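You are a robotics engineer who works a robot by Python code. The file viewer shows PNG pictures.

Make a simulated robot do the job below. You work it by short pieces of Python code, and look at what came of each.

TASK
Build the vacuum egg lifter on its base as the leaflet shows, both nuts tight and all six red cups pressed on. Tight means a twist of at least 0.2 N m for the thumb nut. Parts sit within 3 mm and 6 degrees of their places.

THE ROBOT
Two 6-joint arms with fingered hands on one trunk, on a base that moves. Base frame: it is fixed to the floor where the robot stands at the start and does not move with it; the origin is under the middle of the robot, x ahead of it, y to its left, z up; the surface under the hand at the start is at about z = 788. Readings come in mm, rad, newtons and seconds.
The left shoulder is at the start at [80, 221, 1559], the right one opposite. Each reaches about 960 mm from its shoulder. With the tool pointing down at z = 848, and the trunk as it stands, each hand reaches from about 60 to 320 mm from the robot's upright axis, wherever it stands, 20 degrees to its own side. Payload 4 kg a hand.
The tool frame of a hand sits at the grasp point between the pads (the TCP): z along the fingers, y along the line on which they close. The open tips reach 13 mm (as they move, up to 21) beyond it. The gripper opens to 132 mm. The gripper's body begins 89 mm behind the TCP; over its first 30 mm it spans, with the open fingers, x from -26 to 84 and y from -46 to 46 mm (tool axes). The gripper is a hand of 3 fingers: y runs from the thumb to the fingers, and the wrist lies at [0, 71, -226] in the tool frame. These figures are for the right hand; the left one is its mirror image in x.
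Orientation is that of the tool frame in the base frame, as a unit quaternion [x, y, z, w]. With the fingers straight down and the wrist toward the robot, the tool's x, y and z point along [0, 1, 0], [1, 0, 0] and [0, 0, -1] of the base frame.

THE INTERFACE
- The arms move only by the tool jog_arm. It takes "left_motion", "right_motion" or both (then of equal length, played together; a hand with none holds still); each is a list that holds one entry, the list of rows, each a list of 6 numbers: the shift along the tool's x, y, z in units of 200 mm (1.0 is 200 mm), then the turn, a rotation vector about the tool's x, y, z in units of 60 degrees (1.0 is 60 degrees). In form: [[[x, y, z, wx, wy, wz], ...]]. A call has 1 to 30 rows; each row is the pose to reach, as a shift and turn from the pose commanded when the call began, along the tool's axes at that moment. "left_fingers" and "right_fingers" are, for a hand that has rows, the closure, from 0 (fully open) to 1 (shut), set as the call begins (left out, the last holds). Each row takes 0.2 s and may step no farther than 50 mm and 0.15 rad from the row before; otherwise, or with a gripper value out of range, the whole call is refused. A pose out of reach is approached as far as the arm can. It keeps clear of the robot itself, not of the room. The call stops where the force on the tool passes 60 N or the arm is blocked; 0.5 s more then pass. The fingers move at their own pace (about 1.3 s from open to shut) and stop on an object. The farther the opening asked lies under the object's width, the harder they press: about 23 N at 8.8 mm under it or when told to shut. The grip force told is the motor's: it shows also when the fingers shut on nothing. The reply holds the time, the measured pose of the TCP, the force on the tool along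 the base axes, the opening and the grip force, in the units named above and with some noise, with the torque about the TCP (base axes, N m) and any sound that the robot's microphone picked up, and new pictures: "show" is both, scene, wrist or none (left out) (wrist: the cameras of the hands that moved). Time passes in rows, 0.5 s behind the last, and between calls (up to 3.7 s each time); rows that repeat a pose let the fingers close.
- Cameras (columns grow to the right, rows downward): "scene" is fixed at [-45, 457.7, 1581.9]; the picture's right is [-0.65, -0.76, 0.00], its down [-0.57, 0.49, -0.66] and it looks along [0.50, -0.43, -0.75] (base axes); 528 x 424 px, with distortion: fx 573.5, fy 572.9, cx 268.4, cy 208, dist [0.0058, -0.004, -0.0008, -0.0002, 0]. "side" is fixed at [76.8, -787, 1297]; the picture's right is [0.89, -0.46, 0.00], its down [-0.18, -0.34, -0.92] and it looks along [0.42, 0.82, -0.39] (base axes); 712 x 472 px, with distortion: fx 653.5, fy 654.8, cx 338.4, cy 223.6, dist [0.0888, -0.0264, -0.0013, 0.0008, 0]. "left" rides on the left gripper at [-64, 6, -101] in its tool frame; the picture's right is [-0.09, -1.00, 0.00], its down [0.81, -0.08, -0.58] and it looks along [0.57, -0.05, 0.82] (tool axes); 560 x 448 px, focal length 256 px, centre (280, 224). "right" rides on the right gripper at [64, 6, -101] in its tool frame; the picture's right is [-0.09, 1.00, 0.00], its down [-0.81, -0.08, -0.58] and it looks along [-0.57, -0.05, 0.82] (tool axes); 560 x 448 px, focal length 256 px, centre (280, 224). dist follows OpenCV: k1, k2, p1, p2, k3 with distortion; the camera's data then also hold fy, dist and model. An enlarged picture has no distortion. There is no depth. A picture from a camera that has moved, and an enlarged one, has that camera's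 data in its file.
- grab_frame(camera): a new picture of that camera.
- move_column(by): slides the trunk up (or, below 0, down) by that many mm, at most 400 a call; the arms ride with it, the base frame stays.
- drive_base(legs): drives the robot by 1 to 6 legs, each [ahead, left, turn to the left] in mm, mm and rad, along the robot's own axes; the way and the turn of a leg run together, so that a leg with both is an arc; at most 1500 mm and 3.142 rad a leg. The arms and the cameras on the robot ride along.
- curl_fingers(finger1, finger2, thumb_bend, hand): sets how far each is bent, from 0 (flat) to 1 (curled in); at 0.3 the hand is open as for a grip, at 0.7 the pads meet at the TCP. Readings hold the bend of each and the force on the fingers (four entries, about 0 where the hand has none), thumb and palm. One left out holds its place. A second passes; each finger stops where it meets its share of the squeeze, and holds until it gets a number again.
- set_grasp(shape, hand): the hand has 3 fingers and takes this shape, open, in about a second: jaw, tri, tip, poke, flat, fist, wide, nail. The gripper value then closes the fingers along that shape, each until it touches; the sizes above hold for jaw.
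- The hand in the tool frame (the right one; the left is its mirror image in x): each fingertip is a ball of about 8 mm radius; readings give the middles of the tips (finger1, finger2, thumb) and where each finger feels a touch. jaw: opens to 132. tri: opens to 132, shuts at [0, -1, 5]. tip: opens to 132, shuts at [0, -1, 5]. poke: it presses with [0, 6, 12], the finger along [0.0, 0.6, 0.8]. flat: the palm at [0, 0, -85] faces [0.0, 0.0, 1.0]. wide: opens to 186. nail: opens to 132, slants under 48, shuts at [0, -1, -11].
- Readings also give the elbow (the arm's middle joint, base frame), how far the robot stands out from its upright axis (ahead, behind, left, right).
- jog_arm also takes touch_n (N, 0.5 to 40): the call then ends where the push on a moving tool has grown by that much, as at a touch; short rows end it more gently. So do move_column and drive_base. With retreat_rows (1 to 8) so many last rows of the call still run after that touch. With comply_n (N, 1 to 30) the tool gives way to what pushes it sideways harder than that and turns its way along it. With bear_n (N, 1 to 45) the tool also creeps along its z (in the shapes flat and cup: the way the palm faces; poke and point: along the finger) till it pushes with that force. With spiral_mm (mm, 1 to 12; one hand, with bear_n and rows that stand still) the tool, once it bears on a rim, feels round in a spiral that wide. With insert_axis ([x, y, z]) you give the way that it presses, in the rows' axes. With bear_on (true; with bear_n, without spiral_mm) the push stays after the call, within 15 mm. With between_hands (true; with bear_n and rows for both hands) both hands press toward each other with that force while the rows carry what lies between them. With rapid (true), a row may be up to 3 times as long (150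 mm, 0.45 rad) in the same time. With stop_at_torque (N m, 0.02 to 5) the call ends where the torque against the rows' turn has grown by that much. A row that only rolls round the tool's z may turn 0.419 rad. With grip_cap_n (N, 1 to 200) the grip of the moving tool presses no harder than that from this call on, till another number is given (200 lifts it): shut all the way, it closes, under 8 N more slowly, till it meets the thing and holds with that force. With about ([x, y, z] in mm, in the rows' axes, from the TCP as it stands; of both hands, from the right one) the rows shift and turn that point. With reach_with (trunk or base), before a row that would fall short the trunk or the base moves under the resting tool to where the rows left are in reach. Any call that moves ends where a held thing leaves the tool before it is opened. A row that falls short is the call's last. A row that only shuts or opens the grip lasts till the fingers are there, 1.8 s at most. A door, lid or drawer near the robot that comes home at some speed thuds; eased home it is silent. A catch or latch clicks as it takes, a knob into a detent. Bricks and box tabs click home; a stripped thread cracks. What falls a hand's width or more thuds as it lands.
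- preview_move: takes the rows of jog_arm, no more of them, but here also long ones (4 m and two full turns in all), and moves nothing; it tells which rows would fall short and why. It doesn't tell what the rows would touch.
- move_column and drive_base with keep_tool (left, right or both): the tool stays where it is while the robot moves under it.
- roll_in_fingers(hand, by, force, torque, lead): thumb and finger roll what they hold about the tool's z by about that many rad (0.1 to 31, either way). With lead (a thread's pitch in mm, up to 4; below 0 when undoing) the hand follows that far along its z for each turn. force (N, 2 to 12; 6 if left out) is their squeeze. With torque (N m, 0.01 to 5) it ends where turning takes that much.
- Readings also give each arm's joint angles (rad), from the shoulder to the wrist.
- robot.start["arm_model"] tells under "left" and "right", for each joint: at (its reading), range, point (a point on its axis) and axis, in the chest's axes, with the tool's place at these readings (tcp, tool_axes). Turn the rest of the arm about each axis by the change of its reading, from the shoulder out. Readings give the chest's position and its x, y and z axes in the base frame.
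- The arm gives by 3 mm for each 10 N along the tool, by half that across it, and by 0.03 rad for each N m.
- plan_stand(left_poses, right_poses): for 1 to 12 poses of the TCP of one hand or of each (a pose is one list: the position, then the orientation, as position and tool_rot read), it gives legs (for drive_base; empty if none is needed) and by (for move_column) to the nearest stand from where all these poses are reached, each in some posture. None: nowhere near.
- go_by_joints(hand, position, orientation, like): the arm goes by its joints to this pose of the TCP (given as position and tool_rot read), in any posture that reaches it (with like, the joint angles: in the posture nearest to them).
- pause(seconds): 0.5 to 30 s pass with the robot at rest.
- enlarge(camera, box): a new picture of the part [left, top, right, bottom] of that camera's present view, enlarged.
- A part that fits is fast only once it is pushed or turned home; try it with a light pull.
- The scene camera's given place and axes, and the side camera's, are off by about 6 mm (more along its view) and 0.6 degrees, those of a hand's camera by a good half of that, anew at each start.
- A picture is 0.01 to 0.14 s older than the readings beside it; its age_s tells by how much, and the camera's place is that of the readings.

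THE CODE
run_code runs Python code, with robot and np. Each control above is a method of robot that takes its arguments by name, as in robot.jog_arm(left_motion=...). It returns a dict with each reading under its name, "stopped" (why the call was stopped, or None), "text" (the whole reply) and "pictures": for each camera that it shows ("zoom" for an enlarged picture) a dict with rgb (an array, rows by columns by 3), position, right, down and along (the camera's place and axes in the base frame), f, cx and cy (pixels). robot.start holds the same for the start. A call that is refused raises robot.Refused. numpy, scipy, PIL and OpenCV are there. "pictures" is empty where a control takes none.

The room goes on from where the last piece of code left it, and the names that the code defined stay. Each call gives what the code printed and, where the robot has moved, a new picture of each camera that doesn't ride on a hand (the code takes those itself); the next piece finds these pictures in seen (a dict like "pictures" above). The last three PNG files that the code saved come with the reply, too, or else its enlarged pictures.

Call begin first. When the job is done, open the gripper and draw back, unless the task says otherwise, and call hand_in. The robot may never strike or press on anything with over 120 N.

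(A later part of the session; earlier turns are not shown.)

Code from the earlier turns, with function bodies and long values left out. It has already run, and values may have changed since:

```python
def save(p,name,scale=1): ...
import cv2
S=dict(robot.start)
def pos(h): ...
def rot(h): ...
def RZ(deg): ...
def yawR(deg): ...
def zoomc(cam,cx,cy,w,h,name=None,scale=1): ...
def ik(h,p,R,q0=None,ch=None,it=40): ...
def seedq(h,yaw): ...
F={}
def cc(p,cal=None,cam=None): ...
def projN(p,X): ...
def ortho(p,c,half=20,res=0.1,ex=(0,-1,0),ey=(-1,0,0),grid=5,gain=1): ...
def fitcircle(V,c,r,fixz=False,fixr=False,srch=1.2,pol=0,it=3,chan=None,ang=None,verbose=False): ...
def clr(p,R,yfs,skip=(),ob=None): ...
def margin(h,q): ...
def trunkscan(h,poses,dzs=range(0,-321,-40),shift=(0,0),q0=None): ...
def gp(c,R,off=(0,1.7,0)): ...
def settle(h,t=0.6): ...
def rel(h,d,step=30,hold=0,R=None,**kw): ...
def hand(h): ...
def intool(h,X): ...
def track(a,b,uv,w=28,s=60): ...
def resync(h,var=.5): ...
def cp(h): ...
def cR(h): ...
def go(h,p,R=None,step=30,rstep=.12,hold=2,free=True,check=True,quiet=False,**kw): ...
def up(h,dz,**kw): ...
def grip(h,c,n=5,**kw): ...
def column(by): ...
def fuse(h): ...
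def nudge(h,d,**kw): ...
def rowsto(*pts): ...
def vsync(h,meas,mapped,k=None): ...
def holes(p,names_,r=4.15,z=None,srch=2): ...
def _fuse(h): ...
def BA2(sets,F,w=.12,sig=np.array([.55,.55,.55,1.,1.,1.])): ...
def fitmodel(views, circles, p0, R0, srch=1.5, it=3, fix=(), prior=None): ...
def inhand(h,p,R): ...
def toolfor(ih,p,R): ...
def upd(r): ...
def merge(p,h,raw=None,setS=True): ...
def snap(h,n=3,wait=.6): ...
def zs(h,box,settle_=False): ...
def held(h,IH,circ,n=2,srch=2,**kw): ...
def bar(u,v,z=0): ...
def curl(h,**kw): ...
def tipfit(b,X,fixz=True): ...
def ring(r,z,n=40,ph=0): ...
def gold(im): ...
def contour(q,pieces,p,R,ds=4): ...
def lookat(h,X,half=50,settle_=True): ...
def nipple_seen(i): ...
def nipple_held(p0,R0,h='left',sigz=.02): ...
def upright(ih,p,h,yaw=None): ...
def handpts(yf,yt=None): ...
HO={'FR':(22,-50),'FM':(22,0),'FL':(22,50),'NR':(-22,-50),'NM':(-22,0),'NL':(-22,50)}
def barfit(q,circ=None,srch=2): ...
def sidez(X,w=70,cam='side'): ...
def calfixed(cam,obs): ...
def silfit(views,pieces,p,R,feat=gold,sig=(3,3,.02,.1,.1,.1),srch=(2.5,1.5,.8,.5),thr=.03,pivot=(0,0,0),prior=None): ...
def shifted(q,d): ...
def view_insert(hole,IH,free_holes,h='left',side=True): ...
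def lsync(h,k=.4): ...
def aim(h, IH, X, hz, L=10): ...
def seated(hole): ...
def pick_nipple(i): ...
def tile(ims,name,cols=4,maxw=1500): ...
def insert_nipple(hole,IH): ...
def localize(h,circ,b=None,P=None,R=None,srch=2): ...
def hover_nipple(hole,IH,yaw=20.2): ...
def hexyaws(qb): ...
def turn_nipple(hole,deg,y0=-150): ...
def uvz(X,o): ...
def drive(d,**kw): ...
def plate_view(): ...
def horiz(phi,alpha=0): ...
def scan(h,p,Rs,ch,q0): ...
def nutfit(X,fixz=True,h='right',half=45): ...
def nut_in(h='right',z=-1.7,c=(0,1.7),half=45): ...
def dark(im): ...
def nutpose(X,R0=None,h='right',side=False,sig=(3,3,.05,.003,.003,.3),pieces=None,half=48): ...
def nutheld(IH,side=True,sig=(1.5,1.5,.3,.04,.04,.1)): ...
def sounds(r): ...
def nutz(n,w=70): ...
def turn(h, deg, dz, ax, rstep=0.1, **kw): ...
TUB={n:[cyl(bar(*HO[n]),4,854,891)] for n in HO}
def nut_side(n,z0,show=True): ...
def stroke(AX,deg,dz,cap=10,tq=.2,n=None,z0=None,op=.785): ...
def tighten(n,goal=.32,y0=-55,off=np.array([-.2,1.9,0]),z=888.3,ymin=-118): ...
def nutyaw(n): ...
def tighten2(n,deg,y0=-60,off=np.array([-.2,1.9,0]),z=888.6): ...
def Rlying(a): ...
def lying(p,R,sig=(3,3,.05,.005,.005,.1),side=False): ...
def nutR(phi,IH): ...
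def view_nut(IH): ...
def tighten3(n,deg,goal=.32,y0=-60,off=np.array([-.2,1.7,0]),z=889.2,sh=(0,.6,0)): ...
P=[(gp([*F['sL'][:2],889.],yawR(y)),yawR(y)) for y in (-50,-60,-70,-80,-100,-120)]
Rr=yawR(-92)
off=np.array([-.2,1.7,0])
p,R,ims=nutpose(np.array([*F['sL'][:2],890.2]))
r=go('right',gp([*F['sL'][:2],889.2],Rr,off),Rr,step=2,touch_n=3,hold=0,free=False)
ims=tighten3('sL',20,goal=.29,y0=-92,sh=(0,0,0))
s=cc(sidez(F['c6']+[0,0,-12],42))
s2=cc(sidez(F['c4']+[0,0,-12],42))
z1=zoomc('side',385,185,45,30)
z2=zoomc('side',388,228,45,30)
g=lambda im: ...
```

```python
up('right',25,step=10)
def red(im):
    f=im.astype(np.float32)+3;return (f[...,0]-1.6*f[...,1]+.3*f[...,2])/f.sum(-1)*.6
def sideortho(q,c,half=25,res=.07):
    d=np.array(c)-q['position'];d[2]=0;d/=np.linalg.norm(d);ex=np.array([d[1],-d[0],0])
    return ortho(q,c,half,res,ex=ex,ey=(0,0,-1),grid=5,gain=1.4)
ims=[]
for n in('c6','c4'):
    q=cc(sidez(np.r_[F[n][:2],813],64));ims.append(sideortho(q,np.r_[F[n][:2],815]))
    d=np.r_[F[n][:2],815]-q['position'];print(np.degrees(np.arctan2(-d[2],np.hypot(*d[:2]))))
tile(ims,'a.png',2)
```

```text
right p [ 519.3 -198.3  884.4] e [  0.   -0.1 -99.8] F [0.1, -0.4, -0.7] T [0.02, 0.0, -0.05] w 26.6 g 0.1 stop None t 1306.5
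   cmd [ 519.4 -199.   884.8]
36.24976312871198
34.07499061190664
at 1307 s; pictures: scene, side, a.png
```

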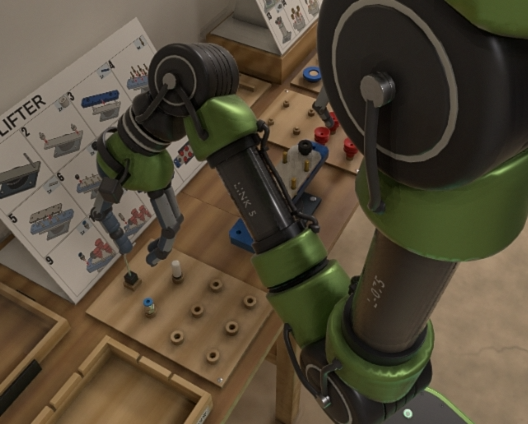

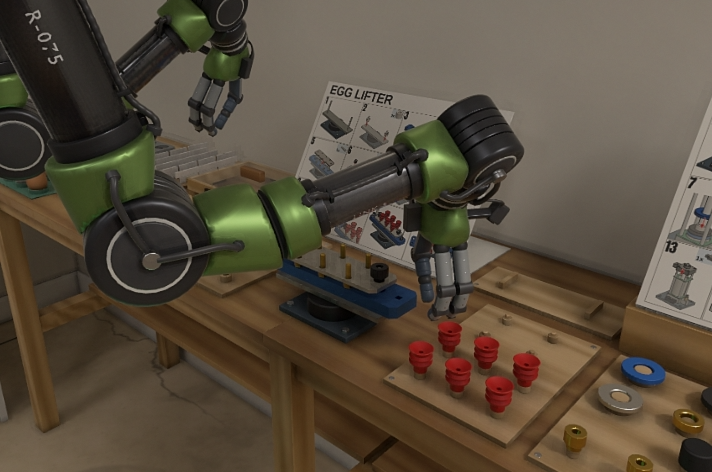

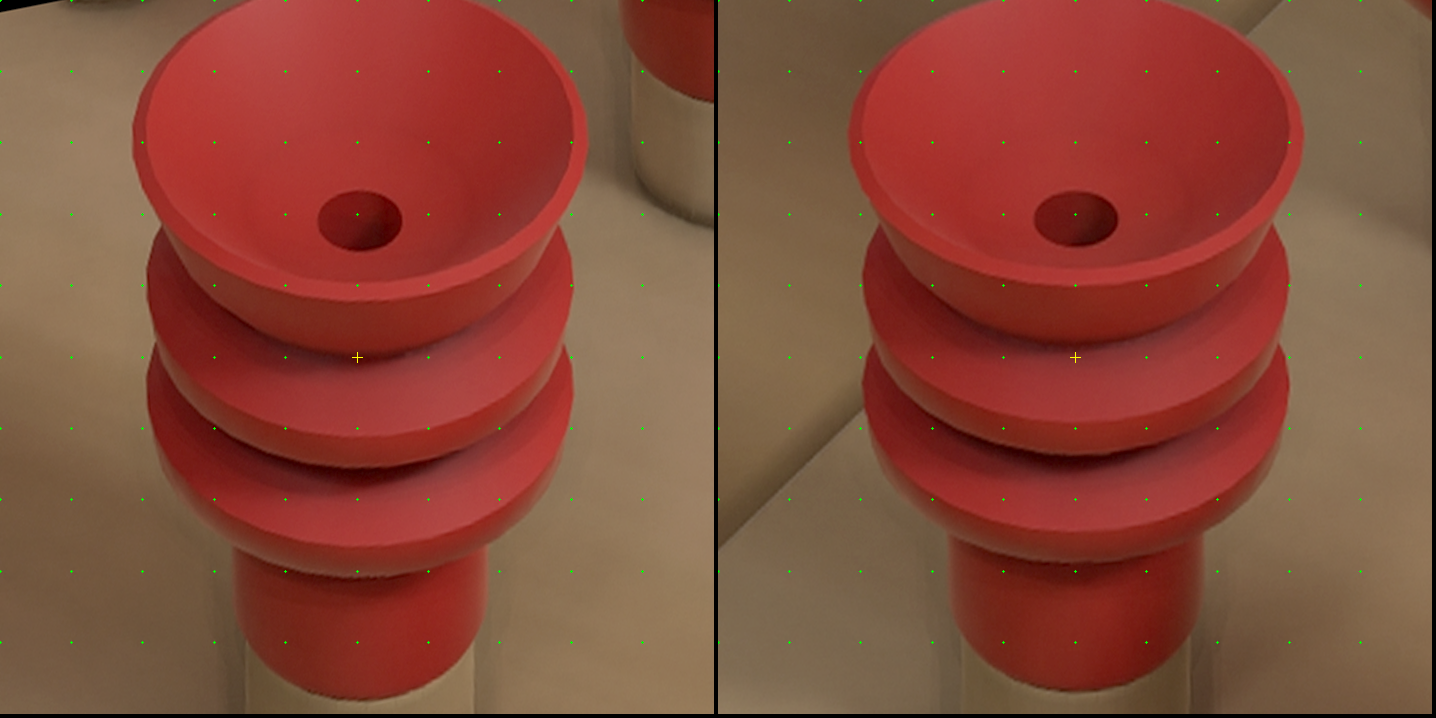

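```python
CUP=[np.vstack([ring(9,0,48),ring(9,10.5,48)]),np.vstack([ring(9.2,10,48),ring(14.2,12.7,48),ring(15,15.5,48),ring(11,19,48)]),np.vstack([ring(11,18.5,48),ring(14.2,20.2,48),ring(15,23,48),ring(11,26,48)]),np.vstack([ring(11,26,48),ring(16,33,48)])]
ZC=797.8
def cupob(X,z0): return [(X[0],X[1],16,z0+27,z0+33),(X[0],X[1],15,z0+12,z0+27),(X[0],X[1],9,z0-11,z0+12)]
CUPS=['c6','c5','c4','c3','c2','c1'];SEATS=['FL','FM','FR','NL','NM','NR']
OFFC=np.array([0,1.4,0]);GZ=23.7   # TCP height over the neck's end
def obboard(left): return {n:cupob(F[n],ZC) for n in left}
def obbar(done,z0=879):
    ob={n:(cupob(bar(*HO[n]),z0) if n in done else TUB[n]) for n in HO}
    for n in('sR','sL'): ob[n]=[(F[n][0],F[n][1],13,868,890.3)]
    return ob
for i,(c,s) in enumerate(zip(CUPS,SEATS)):
    row=[]
    for y in(-90,-100,-110,-120,-130):
        Rr=yawR(y);p1=gp([*F[c][:2],ZC+GZ],Rr,OFFC);p2=gp([*bar(*HO[s])[:2],879+GZ],Rr,OFFC)
        q1,e1=ik('right',p1,Rr,seedq('right',y));q2,e2=ik('right',p2+[0,0,30],Rr,seedq('right',y))
        row.append((y,clr(p1,Rr,[18.3,26],ob=obboard(CUPS[i+1:]+['c1'][:0]) or {'x':[(0,0,1,0,1)]})[0],clr(p2,Rr,[18.3,26],skip=(s,),ob=obbar(SEATS[:i]))[0],float(round(margin('right',q1),2)) if e1<1 else None,float(round(margin('right',q2),2)) if e2<1 else None))
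    print(c,s,row)
save(snap('right',1),'a.png')
```

```text
c6 FL [(-90, -1.3, 11.1, 0.2, 0.42), (-100, 4.3, 11.3, 0.3, 0.51), (-110, 10.6, 10.8, 0.4, 0.53), (-120, 17.0, 7.8, 0.5, 0.36), (-130, 11.9, 6.1, 0.61, 0.17)]
c5 FM [(-90, -1.2, -4.8, 0.23, 0.36), (-100, 4.3, 1.0, 0.33, 0.45), (-110, 10.7, 7.2, 0.44, 0.53), (-120, 17.1, 7.8, 0.55, 0.46), (-130, 11.9, 6.1, 0.65, 0.28)]
c4 FR [(-90, 36.2, -4.8, 0.28, 0.29), (-100, 31.1, 1.0, 0.39, 0.39), (-110, 24.7, 0.9, 0.5, 0.48), (-120, 18.1, -0.2, 0.61, 0.56), (-130, 12.0, -1.7, 0.72, 0.39)]
c3 NL [(-90, -1.3, 0.1, 0.31, 0.4), (-100, 4.2, 0.4, 0.4, 0.49), (-110, 10.6, 0.1, 0.5, 0.47), (-120, 17.0, 1.5, 0.6, 0.33), (-130, 22.4, -3.2, 0.7, 0.15)]
c2 NM [(-90, -1.2, -4.8, 0.33, 0.33), (-100, 4.3, 1.0, 0.42, 0.43), (-110, 10.7, 3.1, 0.53, 0.46), (-120, 17.1, 3.1, 0.63, 0.43), (-130, 22.6, -3.2, 0.73, 0.27)]
c1 NR [(-90, 99, -4.8, 0.37, 0.26), (-100, 99, 1.0, 0.47, 0.36), (-110, 99, 3.1, 0.57, 0.45), (-120, 99, 3.1, 0.68, 0.43), (-130, 99, -3.2, 0.78, 0.39)]
at 1307 s; pictures: scene, side, a.png
```

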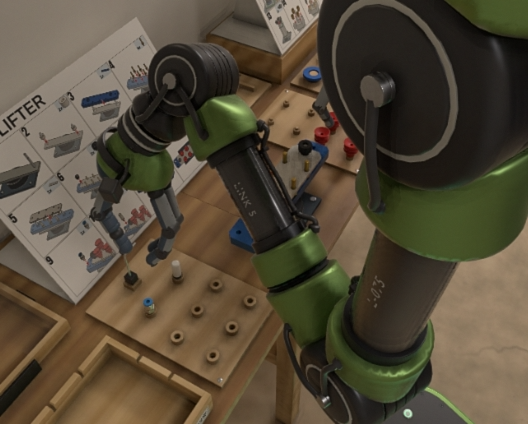

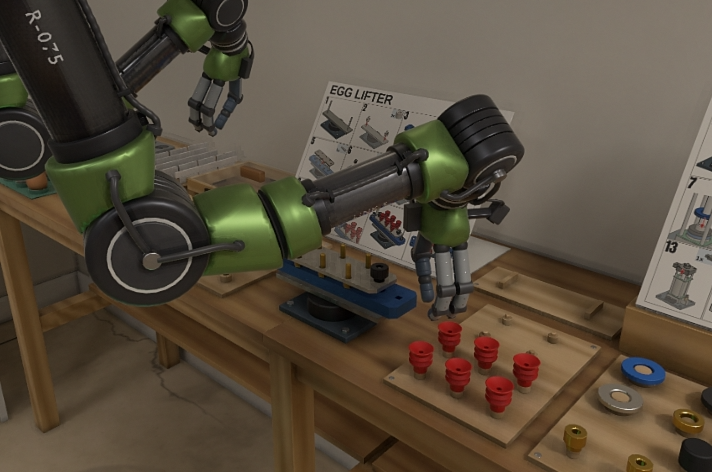

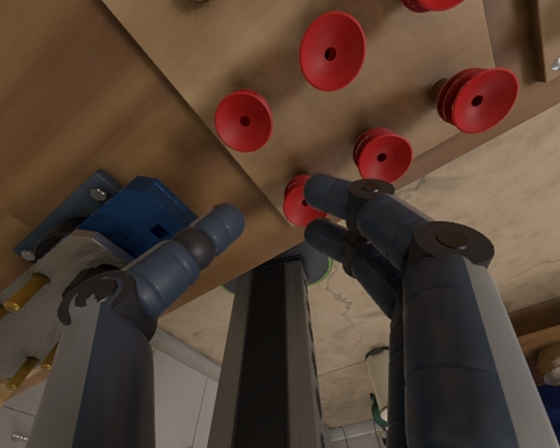

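```python
def cuppose(p,R,side=True,sig=(3,3,.05,.003,.003,1e-4),h='right',half=60,srch=(3,2,1.2,.7,.5)):
    V=[lookat(h,np.array(p)+R.apply([0,0,22]),half)]
    if side: V.append(cc(sidez(np.array(p)+R.apply([0,0,14]),80)))
    p,R,ims=silfit(V,CUP,p,R,feat=red,sig=sig,srch=srch,thr=.04,pivot=(0,0,20))
    a=R.apply([0,0,1]);print('  cup',p.round(1),'lean',np.degrees(a[:2]).round(1),'centre in tool',intool(h,p+R.apply([0,0,19.2])).round(1));return p,R,ims,V
Rr=yawR(-116);c='c6'
go('right',gp([*F[c][:2],880],Rr,OFFC),Rr,step=20,fingers=.72,quiet=True)
go('right',gp([*F[c][:2],ZC+GZ+32],Rr,OFFC),Rr,step=8)
p,R,ims,V=cuppose([*F[c][:2],ZC],RZ(0),sig=(3,3,1,.003,.003,1e-4));hand('right')
print(fitcircle(V[:1],p+[0,0,27],3,fixz=True),fitcircle(V[:1],p+[0,0,33],16,fixz=True))
tile(ims,'a.png',2)
```

```text
right p [ 530.9 -313.8  852.1] e [  -0.2   -0.3 -115.8] F [-0.6, 0.0, 0.4] T [0.01, -0.02, 0.02] w 36.6 g 0.2 stop None t 1310.7
   cmd [ 530.4 -314.   853.1]
  sil inl 0.64 found [1.0, 0.57]
  cup [ 530.  -315.8  796.8] lean [0. 0.] centre in tool [ 0.2  2.  36.7]
  tips [[12.4, 26.2, 5.1], [-12.3, 26.7, 5.2], [0.1, -28.4, 3.2]] ff [0.1, 0.0, 0.1, 0.0, 0.0, 0.1] touch [[9.6, 12.3, 3.8], [-6.1, 9.4, 4.6], [2.5, -10.8, 3.3]]
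(array([ 529.952, -315.843,  823.843,    2.957]), 0.02, 72) (array([ 529.997, -315.846,  829.843,   15.957]), 0.02, 72)
at 1311 s; pictures: scene, side, a.png
```

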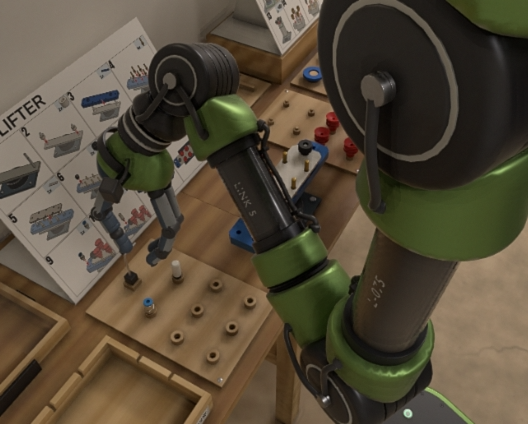

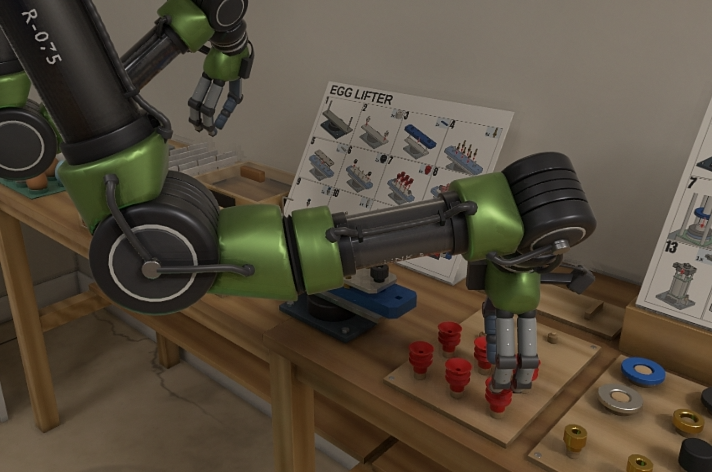

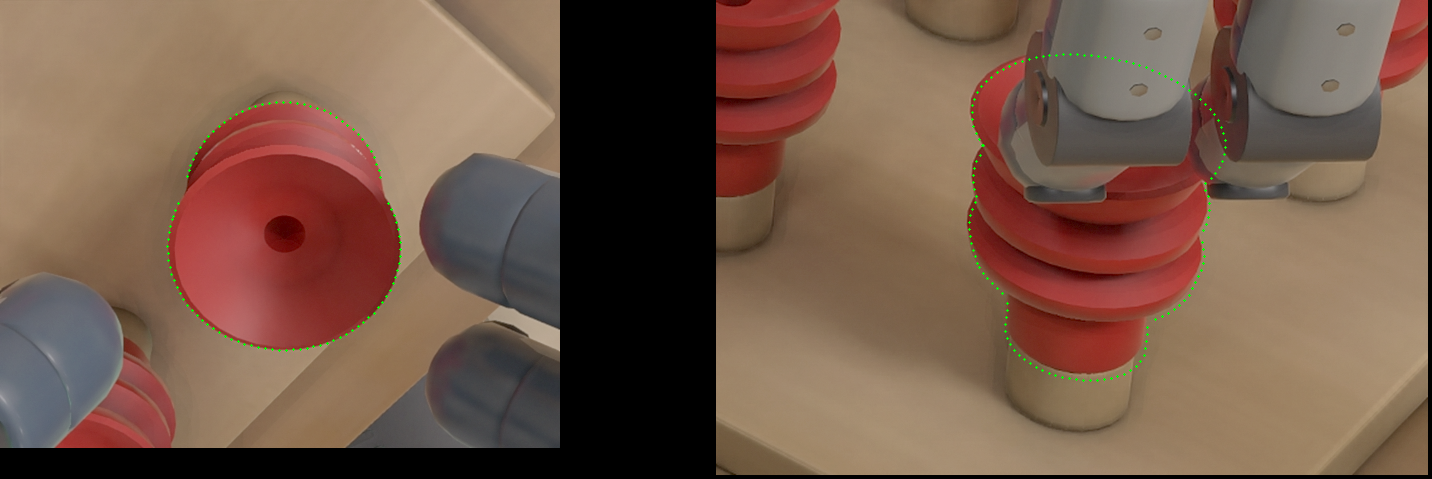

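```python
GZ=24.3
vsync('right',p,F[c])
r=go('right',gp([*F[c][:2],ZC+GZ],Rr,OFFC),Rr,step=3,touch_n=2.5,hold=0,free=False)
assert not r['stopped']
grip('right',1.0,n=6,grip_cap_n=12)
r=up('right',6,step=2,free=False);r=up('right',12,step=3,free=False);hand('right')
p,R,ims,V=cuppose(np.r_[F[c][:2],ZC+18],RZ(0),sig=(2,2,1.5,.05,.05,1e-4))
IC=inhand('right',p,R)
tile(ims,'a.png',2)
```

```text
vsync [0.09 0.59] 0.37
right p [ 528.9 -314.2  821.4] e [  -0.2   -0.3 -115.8] F [-0.8, 0.3, 0.0] T [-0.01, 0.02, 0.0] w 36.6 g 0.0 stop None t 1314.1
   cmd [ 530.3 -314.1  822.1]
right p [ 528.6 -314.2  821.7] e [  -0.2   -0.3 -115.8] F [-0.1, -0.2, -0.9] T [0.0, 0.01, -0.01] w 22.4 g 11.9 stop None t 1315.9
  tips [[11.9, 19.5, 4.3], [-12.3, 18.9, 4.5], [-0.1, -19.1, 3.4]] ff [5.7, 4.9, 0.1, 0.1, 10.8, 0.0] touch [[8.2, 14.0, 5.1], [-7.6, 14.6, 4.7], [-0.2, -13.3, 3.3]]
right p [ 531.1 -313.7  827.6] e [  -0.2   -0.3 -115.8] F [-0.2, -0.6, 0.2] T [-0.01, 0.02, 0.0] w 22.4 g 12.6 stop None t 1317.1
   cmd [ 530.3 -314.1  828.1]
right p [ 528.9 -313.6  840.2] e [  -0.2   -0.3 -115.8] F [0.0, -0.2, -0.7] T [0.01, 0.0, 0.0] w 22.4 g 11.9 stop None t 1318.4
   cmd [ 530.3 -314.1  840.1]
  tips [[11.9, 19.5, 4.3], [-12.3, 18.9, 4.5], [-0.1, -19.1, 3.4]] ff [5.6, 4.9, 0.1, 0.0, 10.7, 0.1] touch [[8.2, 13.8, 5.2], [-7.7, 14.0, 4.5], [0.1, -12.7, 2.7]]
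  sil inl 0.63 found [0.9, 0.44]
  cup [ 528.4 -315.2  817.3] lean [ 0.7 -1.3] centre in tool [0.3 2.4 4.1]
at 1319 s; pictures: scene, side, a.png
```

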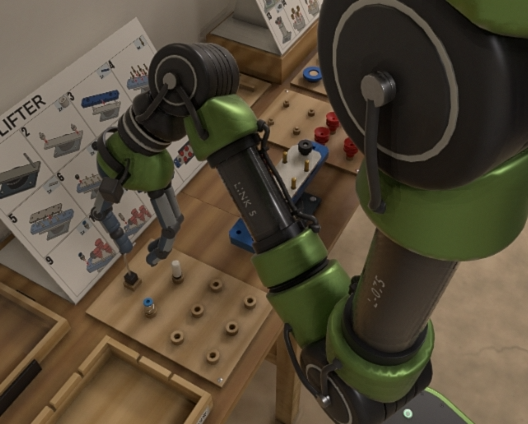

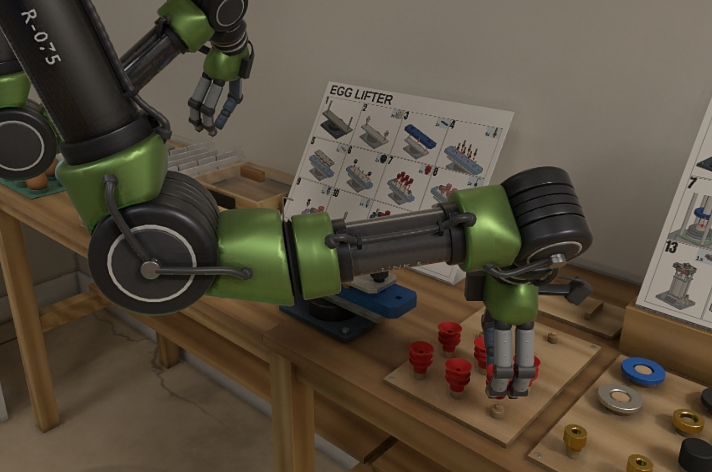

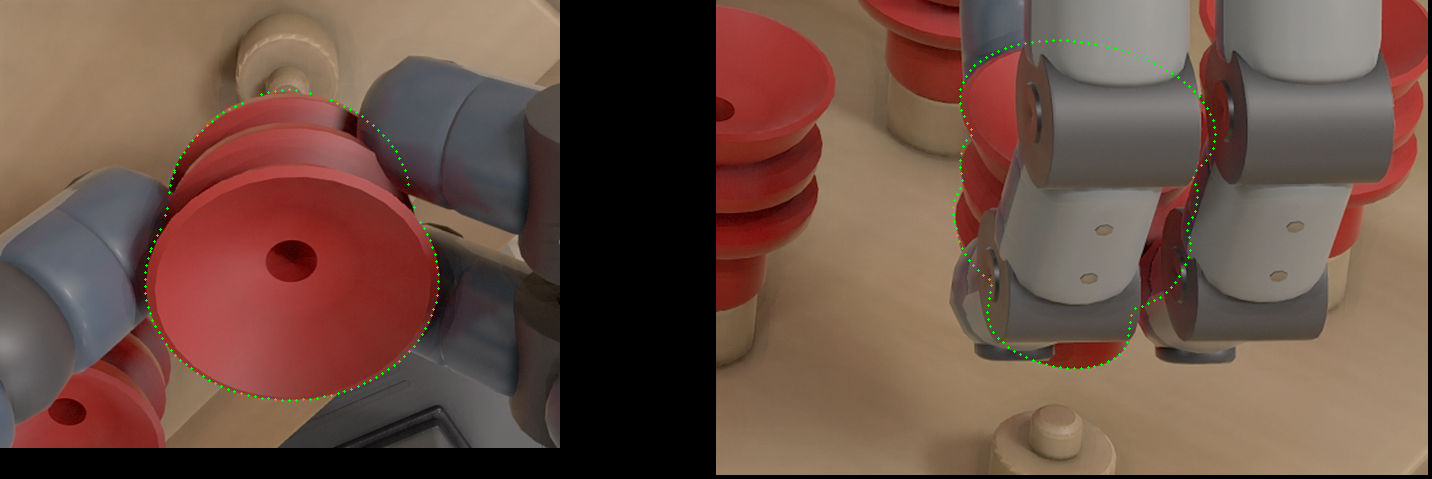

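```python
def cupheld(IC,side=True,sig=(1.5,1.5,.6,.04,.04,1e-4)):
    settle('right');p,R,ims,V=cuppose(pos('right')+rot('right').apply(IC[0]),rot('right')*IC[1],side=side,sig=sig,srch=(2,1.2,.7,.5))
    return p,R,inhand('right',p,R),ims,V
def draw(q,Ps,g=.65):
    im=(255*(q['rgb']/255.)**g).astype(np.uint8)
    for P in Ps:
        for u in projN(q,P): cv2.circle(im,(int(u[0]),int(u[1])),1,(0,255,0),-1)
    return im
def tubeviews(s,p,R):
    X=bar(*HO[s]);X[2]=890.7
    q=lookat('right',X,55,settle_=False);sv=cc(sidez(X+[0,0,3],50))
    P=[ring(3.9,889.5,24)+[*X[:2],0],ring(3.9,868.3,24)+[*X[:2],0],p+R.apply(ring(9,0,36))]
    return [draw(q,P),draw(sv,P)]
up('right',95,step=15,quiet=True)
s='FL';X=bar(*HO[s])
go('right',gp([*X[:2],940],Rr,OFFC),Rr,step=25,quiet=True)
p,R,IC,ims,V=cupheld(IC,side=False)
tp,Rt=toolfor(IC,[*X[:2],898],Rr*IC[1]);go('right',tp,Rt,step=6)
p,R,IC,ims,V=cupheld(IC,side=True);print('off',(p-X)[:2].round(2))
tile(ims+tubeviews(s,p,R),'a.png',2)
```

```text
sil inl 0.76 found [0.9]
  cup [470.8  47.1 918.6] lean [ 1. -2.] centre in tool [0.4 2.4 4. ]
right p [473.7  45.8 920.9] e [  -0.1   -0.  -115.8] F [-0.3, 0.6, 0.6] T [0.0, 0.03, 0.0] w 22.5 g 11.9 stop None t 1328.3
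   cmd [474.   46.4 921.1]
  sil inl 0.67 found [0.91, 0.21]
  cup [473.6  44.2 898.3] lean [ 1.5 -1.1] centre in tool [0.6 1.9 3.7]
off [ 0.43 -0.81]
at 1330 s; pictures: scene, side, a.png
```

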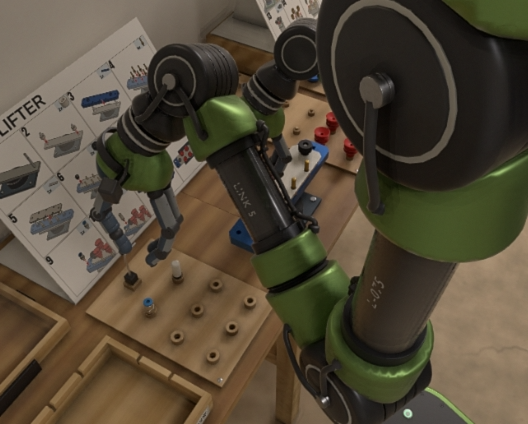

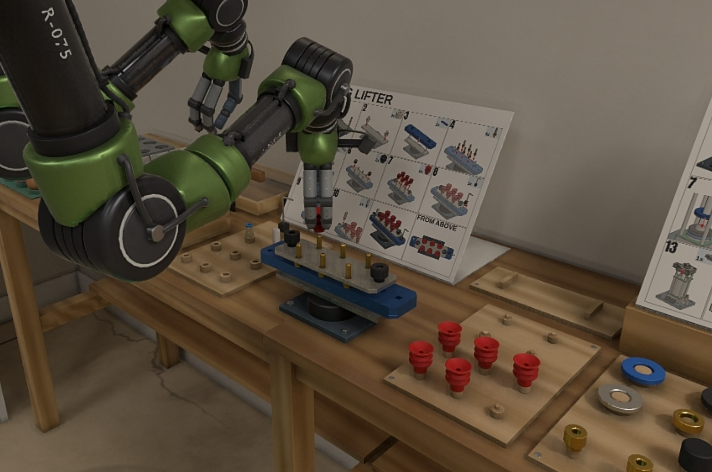

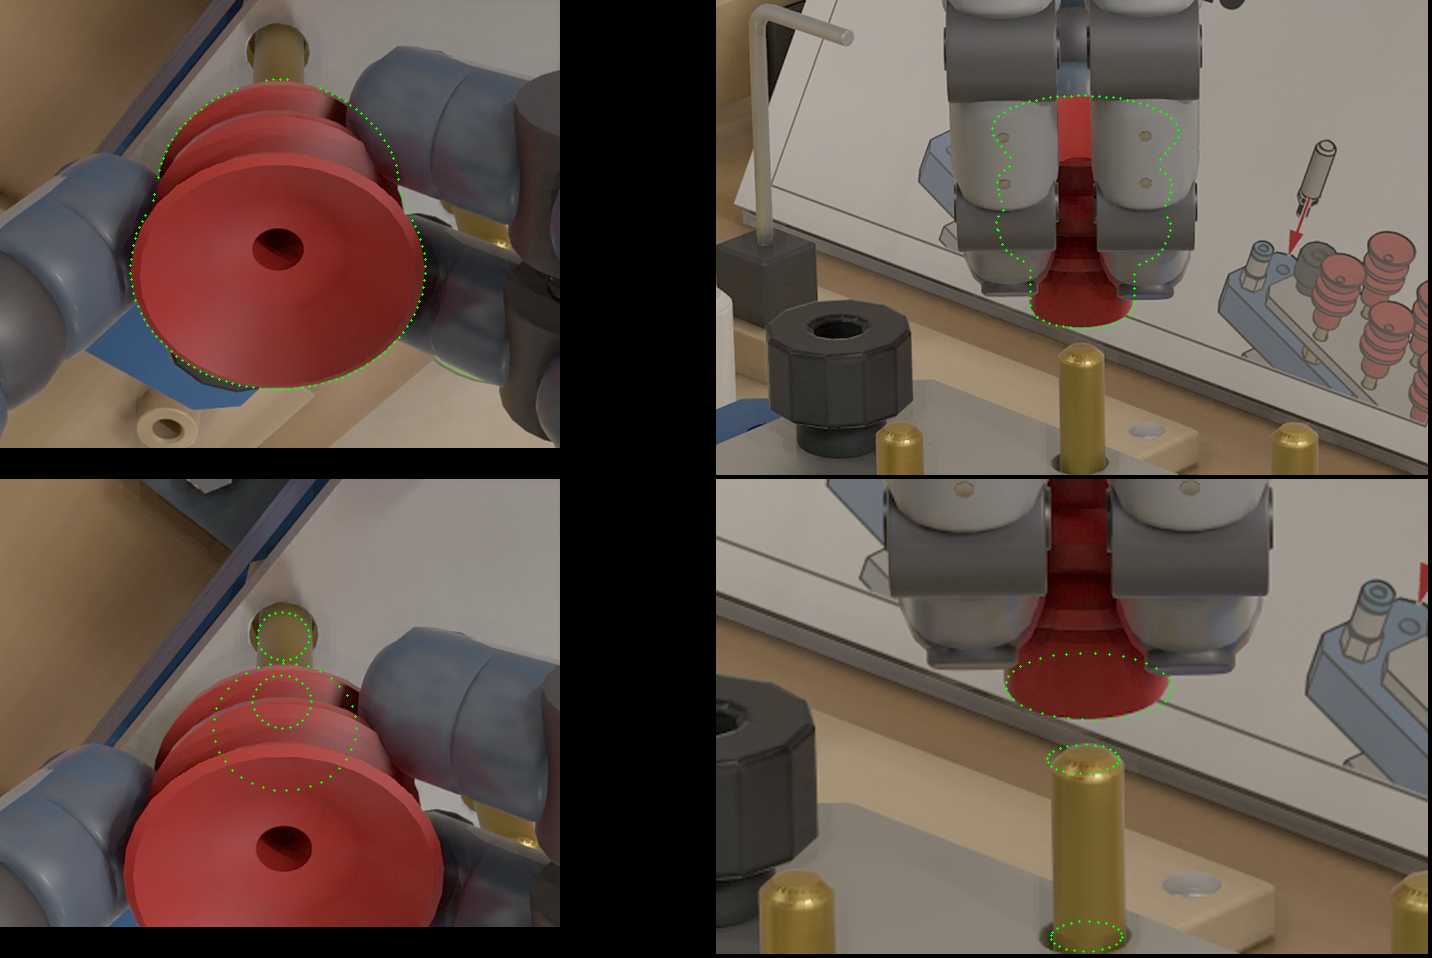

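```python
r=go('right',cp('right')+[-.3,.2,-20],step=1,touch_n=4,hold=0,free=False);sounds(r)
p,R,IC2,ims,V=cupheld(IC,side=True);print('off',(p-X)[:2].round(2),S['right_wrist_force'])
tile(ims+tubeviews(s,p,R),'a.png',2)
```

```text
right p [474.   45.8 900.5] e [  -0.1   -0.  -115.8] F [-0.8, 0.4, 1.2] T [-0.01, 0.04, -0.03] w 21.7 g 11.5 stop None t 1334.1
   cmd [473.7  46.6 901.1]
  sil inl 0.72 found [0.91, 0.2]
  cup [472.9  44.7 878.2] lean [ 1.2 -1.1] centre in tool [0.6 2.5 3.6]
off [-0.27 -0.31] [0.0, 0.0, 2.0]
at 1335 s; pictures: scene, side, a.png
```

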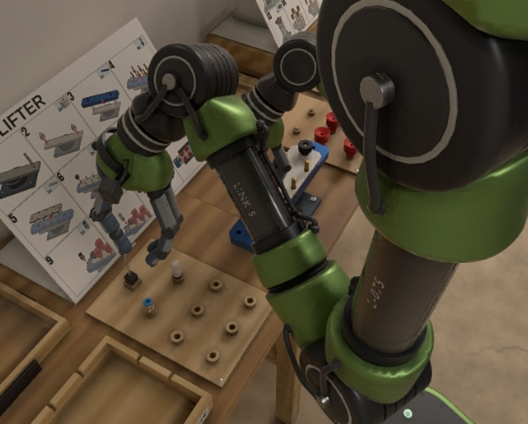

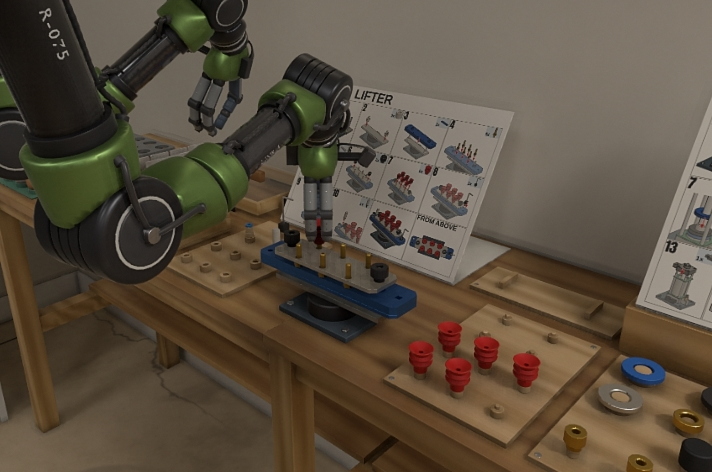

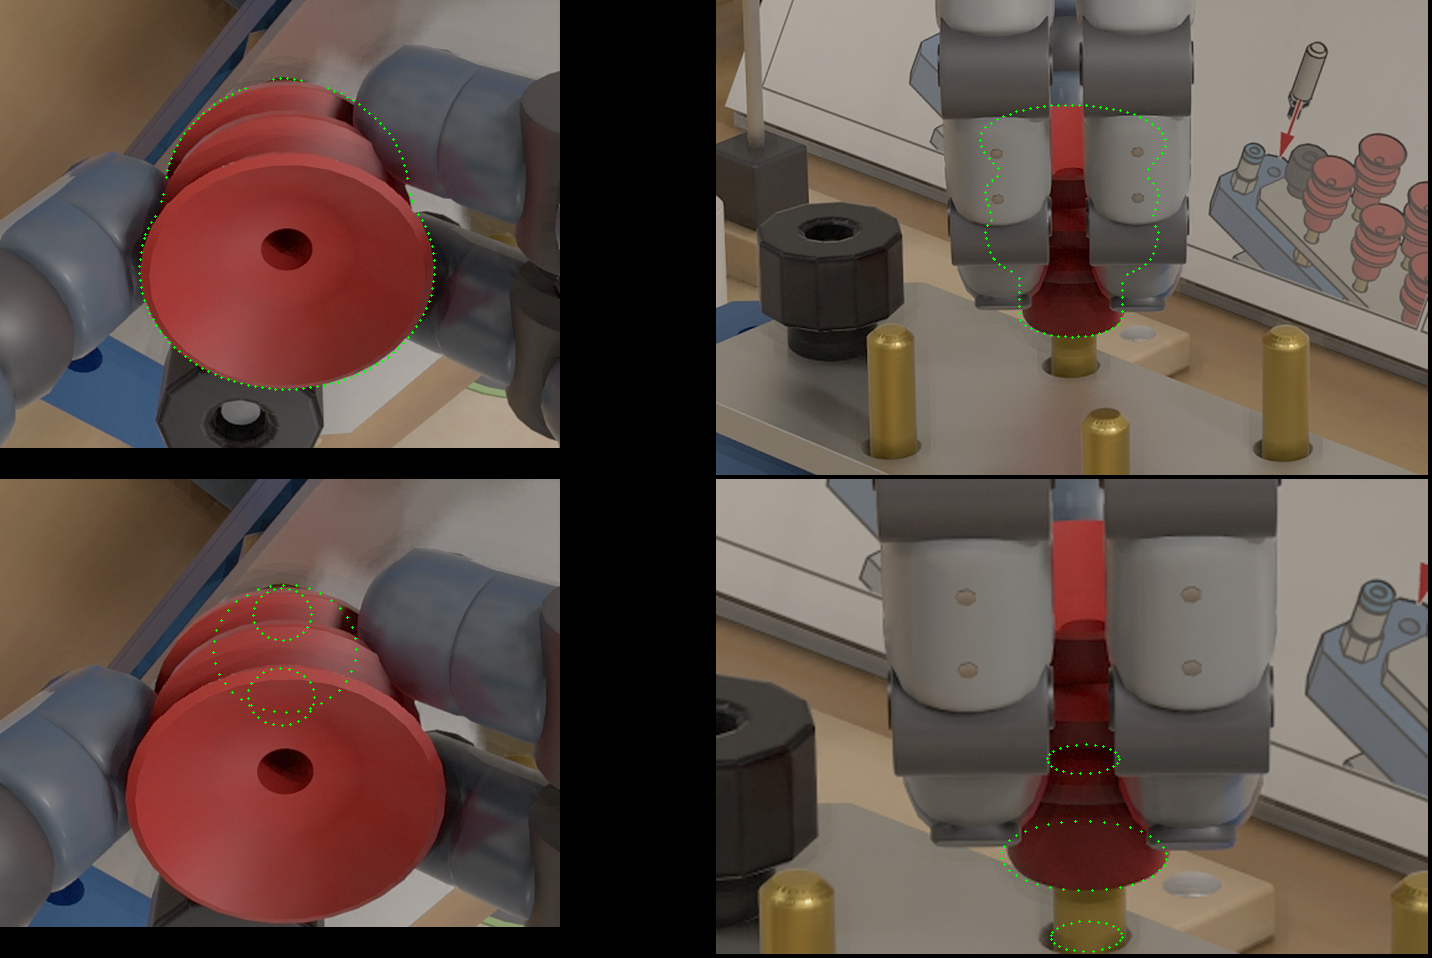

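```python
grip('right',1.0,n=4,grip_cap_n=200)
for i in range(12):
    r=go('right',cp('right')+[0,0,-.8],step=1,hold=2,free=False,quiet=True);sounds(r)
    r2=upd(robot.pause(seconds=.5));sounds(r2)
    print(round(cp('right')[2],1),r2['right_position'],r2['right_wrist_force'],r['stopped'])
    if r2['right_wrist_force'][2]>15: break
p,R,IC2,ims,V=cupheld(IC,side=True,sig=(1.5,1.5,2,.04,.04,1e-4));print('off',(p-X)[:2].round(2),S['right_wrist_force']);hand('right')
tile(ims,'a.png',2)
```

```text
right p [474.2  45.7 900.2] e [  -0.1   -0.  -115.8] F [-0.4, 0.9, 1.6] T [0.02, -0.03, 0.01] w 22.7 g 16.0 stop None t 1336.2
  tips [[12.2, 18.3, 5.3], [-12.1, 17.9, 4.6], [-0.1, -19.0, 2.8]] ff [9.9, 9.6, 0.1, 0.0, 18.3, 0.1] touch [[8.9, 14.0, 4.7], [-8.9, 12.8, 4.8], [-0.2, -12.9, 3.4]]
900.3 [473.8, 45.9, 900.2] [0.5, -0.2, 2.1] None
   ['heard: snap']
899.5 [474.0, 45.8, 900.0] [0.0, 1.2, 4.1] None
898.7 [473.8, 46.0, 900.0] [-0.5, 0.9, 4.6] None
897.9 [474.4, 47.7, 901.1] [0.9, -1.2, 5.8] None
897.1 [474.1, 47.7, 901.0] [1.4, 0.0, 7.4] None
896.3 [474.5, 47.9, 900.9] [1.7, -0.9, 8.2] None
895.5 [474.6, 47.7, 900.7] [-0.2, 0.9, 10.7] None
894.7 [474.6, 48.0, 900.7] [0.1, -1.1, 10.9] None
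893.9 [473.9, 47.6, 899.9] [-2.1, -1.0, 11.8] None
893.1 [473.9, 47.9, 899.7] [-1.0, -2.7, 15.1] None
  sil inl 0.76 found [0.88, 0.2]
  cup [473.4  45.7 878. ] lean [ 1.5 -0.3] centre in tool [0.7 2.8 1.9]
off [0.23 0.76] [-1.1, -2.4, 13.9]
  tips [[11.6, 18.4, 3.8], [-11.7, 17.8, 4.0], [0.0, -17.7, 3.1]] ff [14.7, 13.2, 0.0, 0.0, 23.3, 0.0] touch [[9.1, 14.9, 3.8], [-9.1, 13.5, 4.1], [-0.1, -13.2, 3.0]]
at 1350 s; pictures: scene, side, a.png
```

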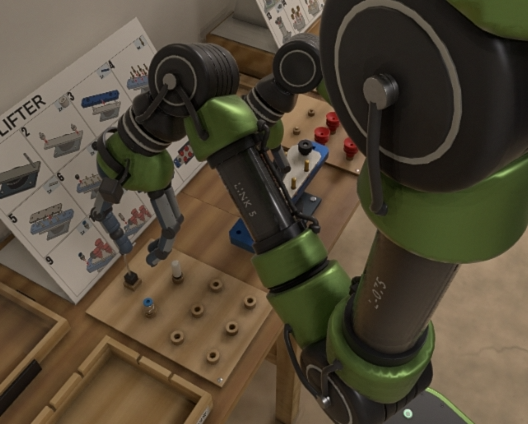

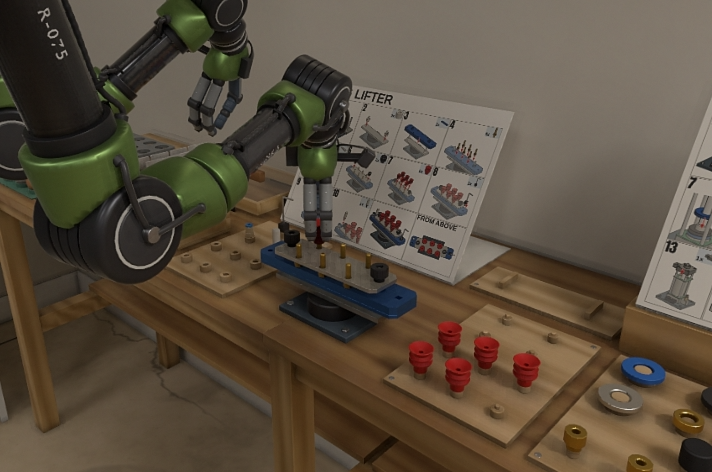

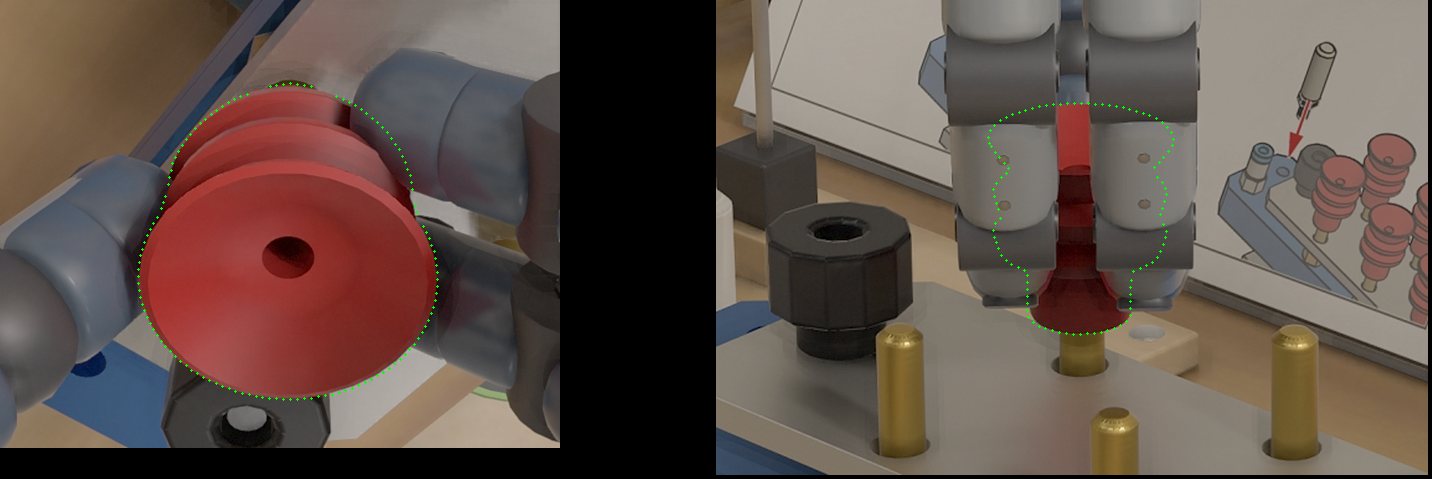

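```python
go('right',cp('right')+[0,-.5,5.5],step=1.5,free=False)
for i in range(6):
    r=go('right',cp('right')+[0,0,.7],step=1,hold=2,free=False,quiet=True);sounds(r)
    r2=upd(robot.pause(seconds=.5));sounds(r2)
    print(round(cp('right')[2],1),r2['right_position'],r2['right_wrist_force'],r['stopped'])
    if r2['right_wrist_force'][2]<-2.0: break
p,R,IC2,ims,V=cupheld(IC2,side=True,sig=(1.5,1.5,2,.04,.04,1e-4))
tile(ims,'a.png',2)
```

```text
right p [474.   47.3 900.2] e [  -0.1   -0.  -115.8] F [-1.7, -0.8, 5.9] T [-0.06, 0.04, 0.0] w 23.3 g 23.2 stop None t 1351.0
   cmd [473.7  46.1 898.6]
899.3 [474.0, 47.2, 900.3] [0.2, 0.4, 3.9] None
900.0 [474.1, 46.5, 900.9] [1.0, -0.5, 3.1] None
900.7 [473.9, 46.0, 900.9] [0.6, 1.5, 2.3] None
901.4 [474.6, 46.6, 901.2] [0.4, 1.3, -0.9] None
902.1 [474.3, 46.9, 901.2] [0.0, -0.3, -0.6] None
902.8 [474.5, 46.7, 901.4] [-0.5, 0.5, -3.5] None
  sil inl 0.7 found [0.88, 0.2]
  cup [472.9  44.9 878.5] lean [ 1.  -0.6] centre in tool [0.2 2.7 3.6]
at 1359 s; pictures: scene, side, a.png
```

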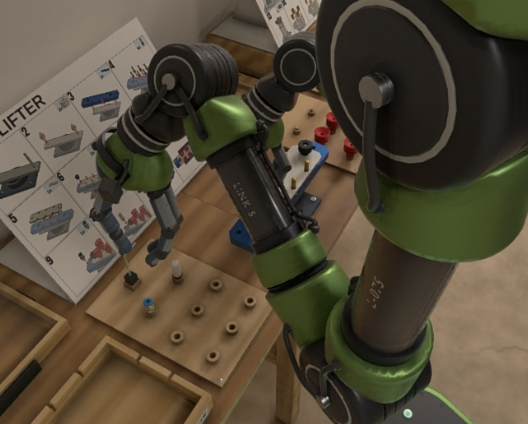

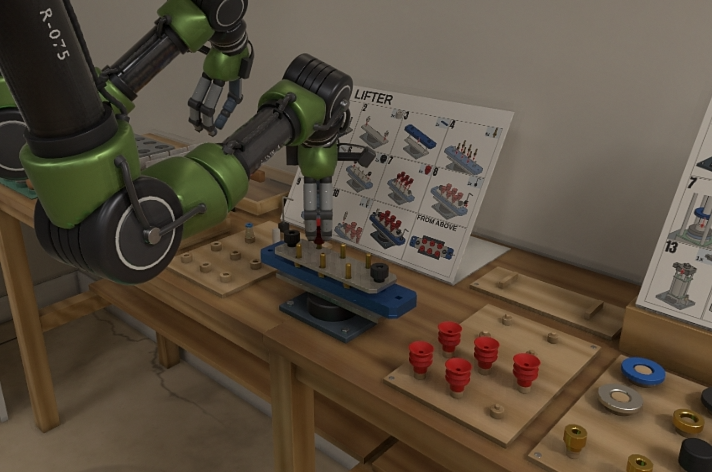

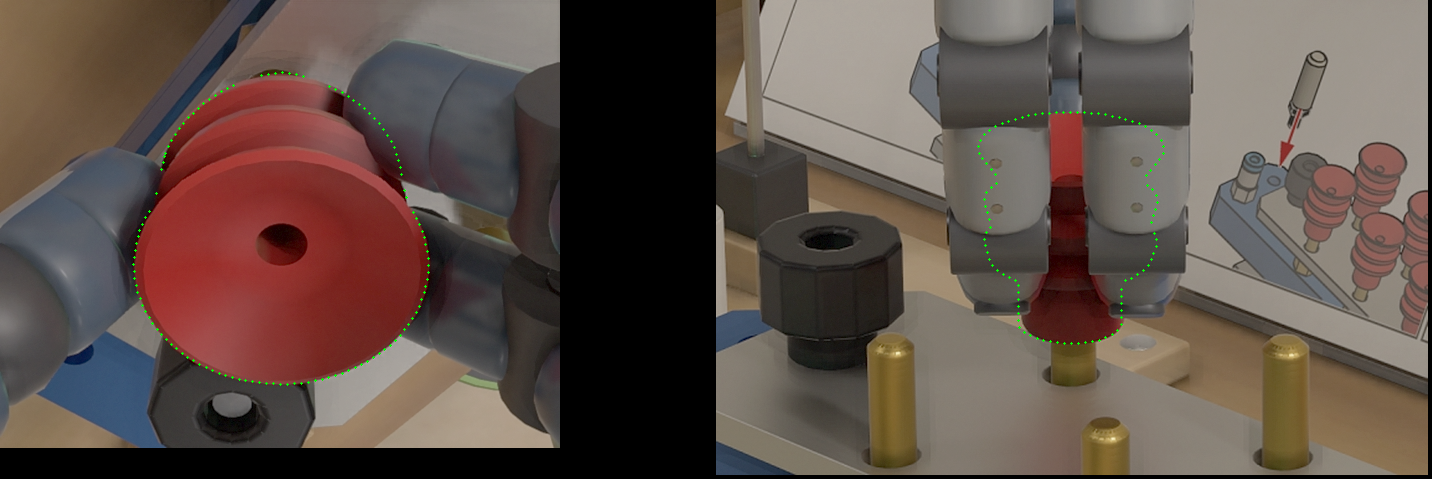

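```python
r=go('right',cp('right')+[0,0,-2.5],step=1,free=False);sounds(r)
r=grip('right',.73,n=5);sounds(r)
r=up('right',32,step=4,touch_n=3,hold=0,free=False);sounds(r)
p,R,ims,V=cuppose(np.r_[X[:2],878.2],RZ(0),sig=(1,1,1,.03,.03,1e-4))
for s_,i in(('FM',1),('FR',2),('NL',3),('NM',4),('NR',5)):
    for z in(901,903.5):
        print(s_,z,[(y,clr(gp([*bar(*HO[s_])[:2],z],yawR(y),(0,2,0)),yawR(y),[18.5],skip=(s_,),ob=obbar(SEATS[:i],878.2))[0],*clr(gp([*bar(*HO[s_])[:2],z],yawR(y),(0,2,0)),yawR(y),[25.3],skip=(s_,),ob=obbar(SEATS[:i],878.2))) for y in(-102,-106,-110,-114,-118,-122)])
tile(ims,'a.png',2)
```

```text
right p [474.5  46.9 901.1] e [  -0.1   -0.  -115.8] F [-0.6, -0.1, 2.2] T [-0.04, 0.0, -0.01] w 22.9 g 23.3 stop None t 1360.9
   cmd [473.7  46.1 900.3]
right p [474.2  47.3 901.3] e [  -0.1   -0.  -115.8] F [0.5, 0.3, -0.6] T [0.01, -0.01, 0.02] w 37.0 g 0.1 stop None t 1362.8
  tips [[11.9, 25.8, 5.6], [-12.2, 26.1, 4.9], [0.5, -26.0, 3.6]] ff [0.1, 0.0, 0.0, 0.1, 0.0, 0.1] touch [[8.4, 14.4, 4.2], [-8.7, 12.7, 4.2], [-0.2, -12.7, 3.1]]
right p [472.6  46.3 931.8] e [  -0.1   -0.  -115.8] F [-0.3, 0.1, 0.1] T [0.02, 0.01, 0.03] w 36.9 g 0.0 stop None t 1364.9
   cmd [473.7  46.1 932.3]
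  sil inl 0.73 found [0.99, 0.65]
  cup [473.3  45.  878.4] lean [0.2 0.5] centre in tool [ 1.4  1.8 34.4]
FM 901 [(-102, 3.5, 2.0, 'FL'), (-106, 5.6, 4.6, 'FL'), (-110, 7.7, 7.2, 'FL'), (-114, 9.9, 9.3, 'NM'), (-118, 11.7, 8.2, 'NM'), (-122, 11.3, 7.4, 'NM')]
FM 903.5 [(-102, 4.4, 2.3, 'FL'), (-106, 6.3, 4.7, 'FL'), (-110, 8.3, 7.2, 'FL'), (-114, 10.3, 9.7, 'FL'), (-118, 12.3, 9.2, 'NM'), (-122, 12.5, 8.3, 'NM')]
FR 901 [(-102, 3.5, 2.0, 'FM'), (-106, 5.6, 1.5, 'sR'), (-110, 6.0, 0.5, 'sR'), (-114, 5.3, -0.2, 'sR'), (-118, 4.7, -0.8, 'sR'), (-122, 4.1, -1.1, 'sR')]
FR 903.5 [(-102, 4.4, 2.3, 'FM'), (-106, 6.3, 3.2, 'sR'), (-110, 7.5, 2.3, 'sR'), (-114, 6.7, 1.7, 'sR'), (-118, 6.0, 1.3, 'sR'), (-122, 5.4, 1.0, 'sR')]
NL 901 [(-102, 3.5, -1.1, 'sL'), (-106, 3.6, -0.9, 'sL'), (-110, 4.0, -0.6, 'sL'), (-114, 4.5, 0.0, 'sL'), (-118, 4.3, 0.9, 'sL'), (-122, 2.2, 1.8, 'FL')]
NL 903.5 [(-102, 5.0, 0.6, 'sL'), (-106, 5.2, 0.4, 'sL'), (-110, 5.5, 0.2, 'sL'), (-114, 5.9, 0.4, 'sL'), (-118, 4.4, 1.1, 'sL'), (-122, 2.4, 1.9, 'FL')]
NM 901 [(-102, 3.5, 2.0, 'NL'), (-106, 5.6, 2.9, 'FL'), (-110, 7.7, 2.6, 'FL'), (-114, 6.4, 2.7, 'FL'), (-118, 4.3, 3.2, 'FL'), (-122, 2.2, 1.8, 'FM')]
NM 903.5 [(-102, 4.4, 2.3, 'NL'), (-106, 6.3, 4.3, 'FL'), (-110, 8.3, 4.0, 'FL'), (-114, 6.4, 4.1, 'FL'), (-118, 4.4, 4.4, 'FM'), (-122, 2.4, 1.9, 'FM')]
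NR 901 [(-102, 3.5, 2.0, 'NM'), (-106, 5.6, 2.9, 'FM'), (-110, 7.7, 2.6, 'FM'), (-114, 6.4, 2.7, 'FM'), (-118, 4.3, 3.2, 'FM'), (-122, 2.2, 1.8, 'FR')]
NR 903.5 [(-102, 4.4, 2.3, 'NM'), (-106, 6.3, 4.3, 'FM'), (-110, 8.3, 4.0, 'FM'), (-114, 6.4, 4.1, 'FM'), (-118, 4.4, 4.4, 'FR'), (-122, 2.4, 1.9, 'FR')]
at 1366 s; pictures: scene, side, a.png
```

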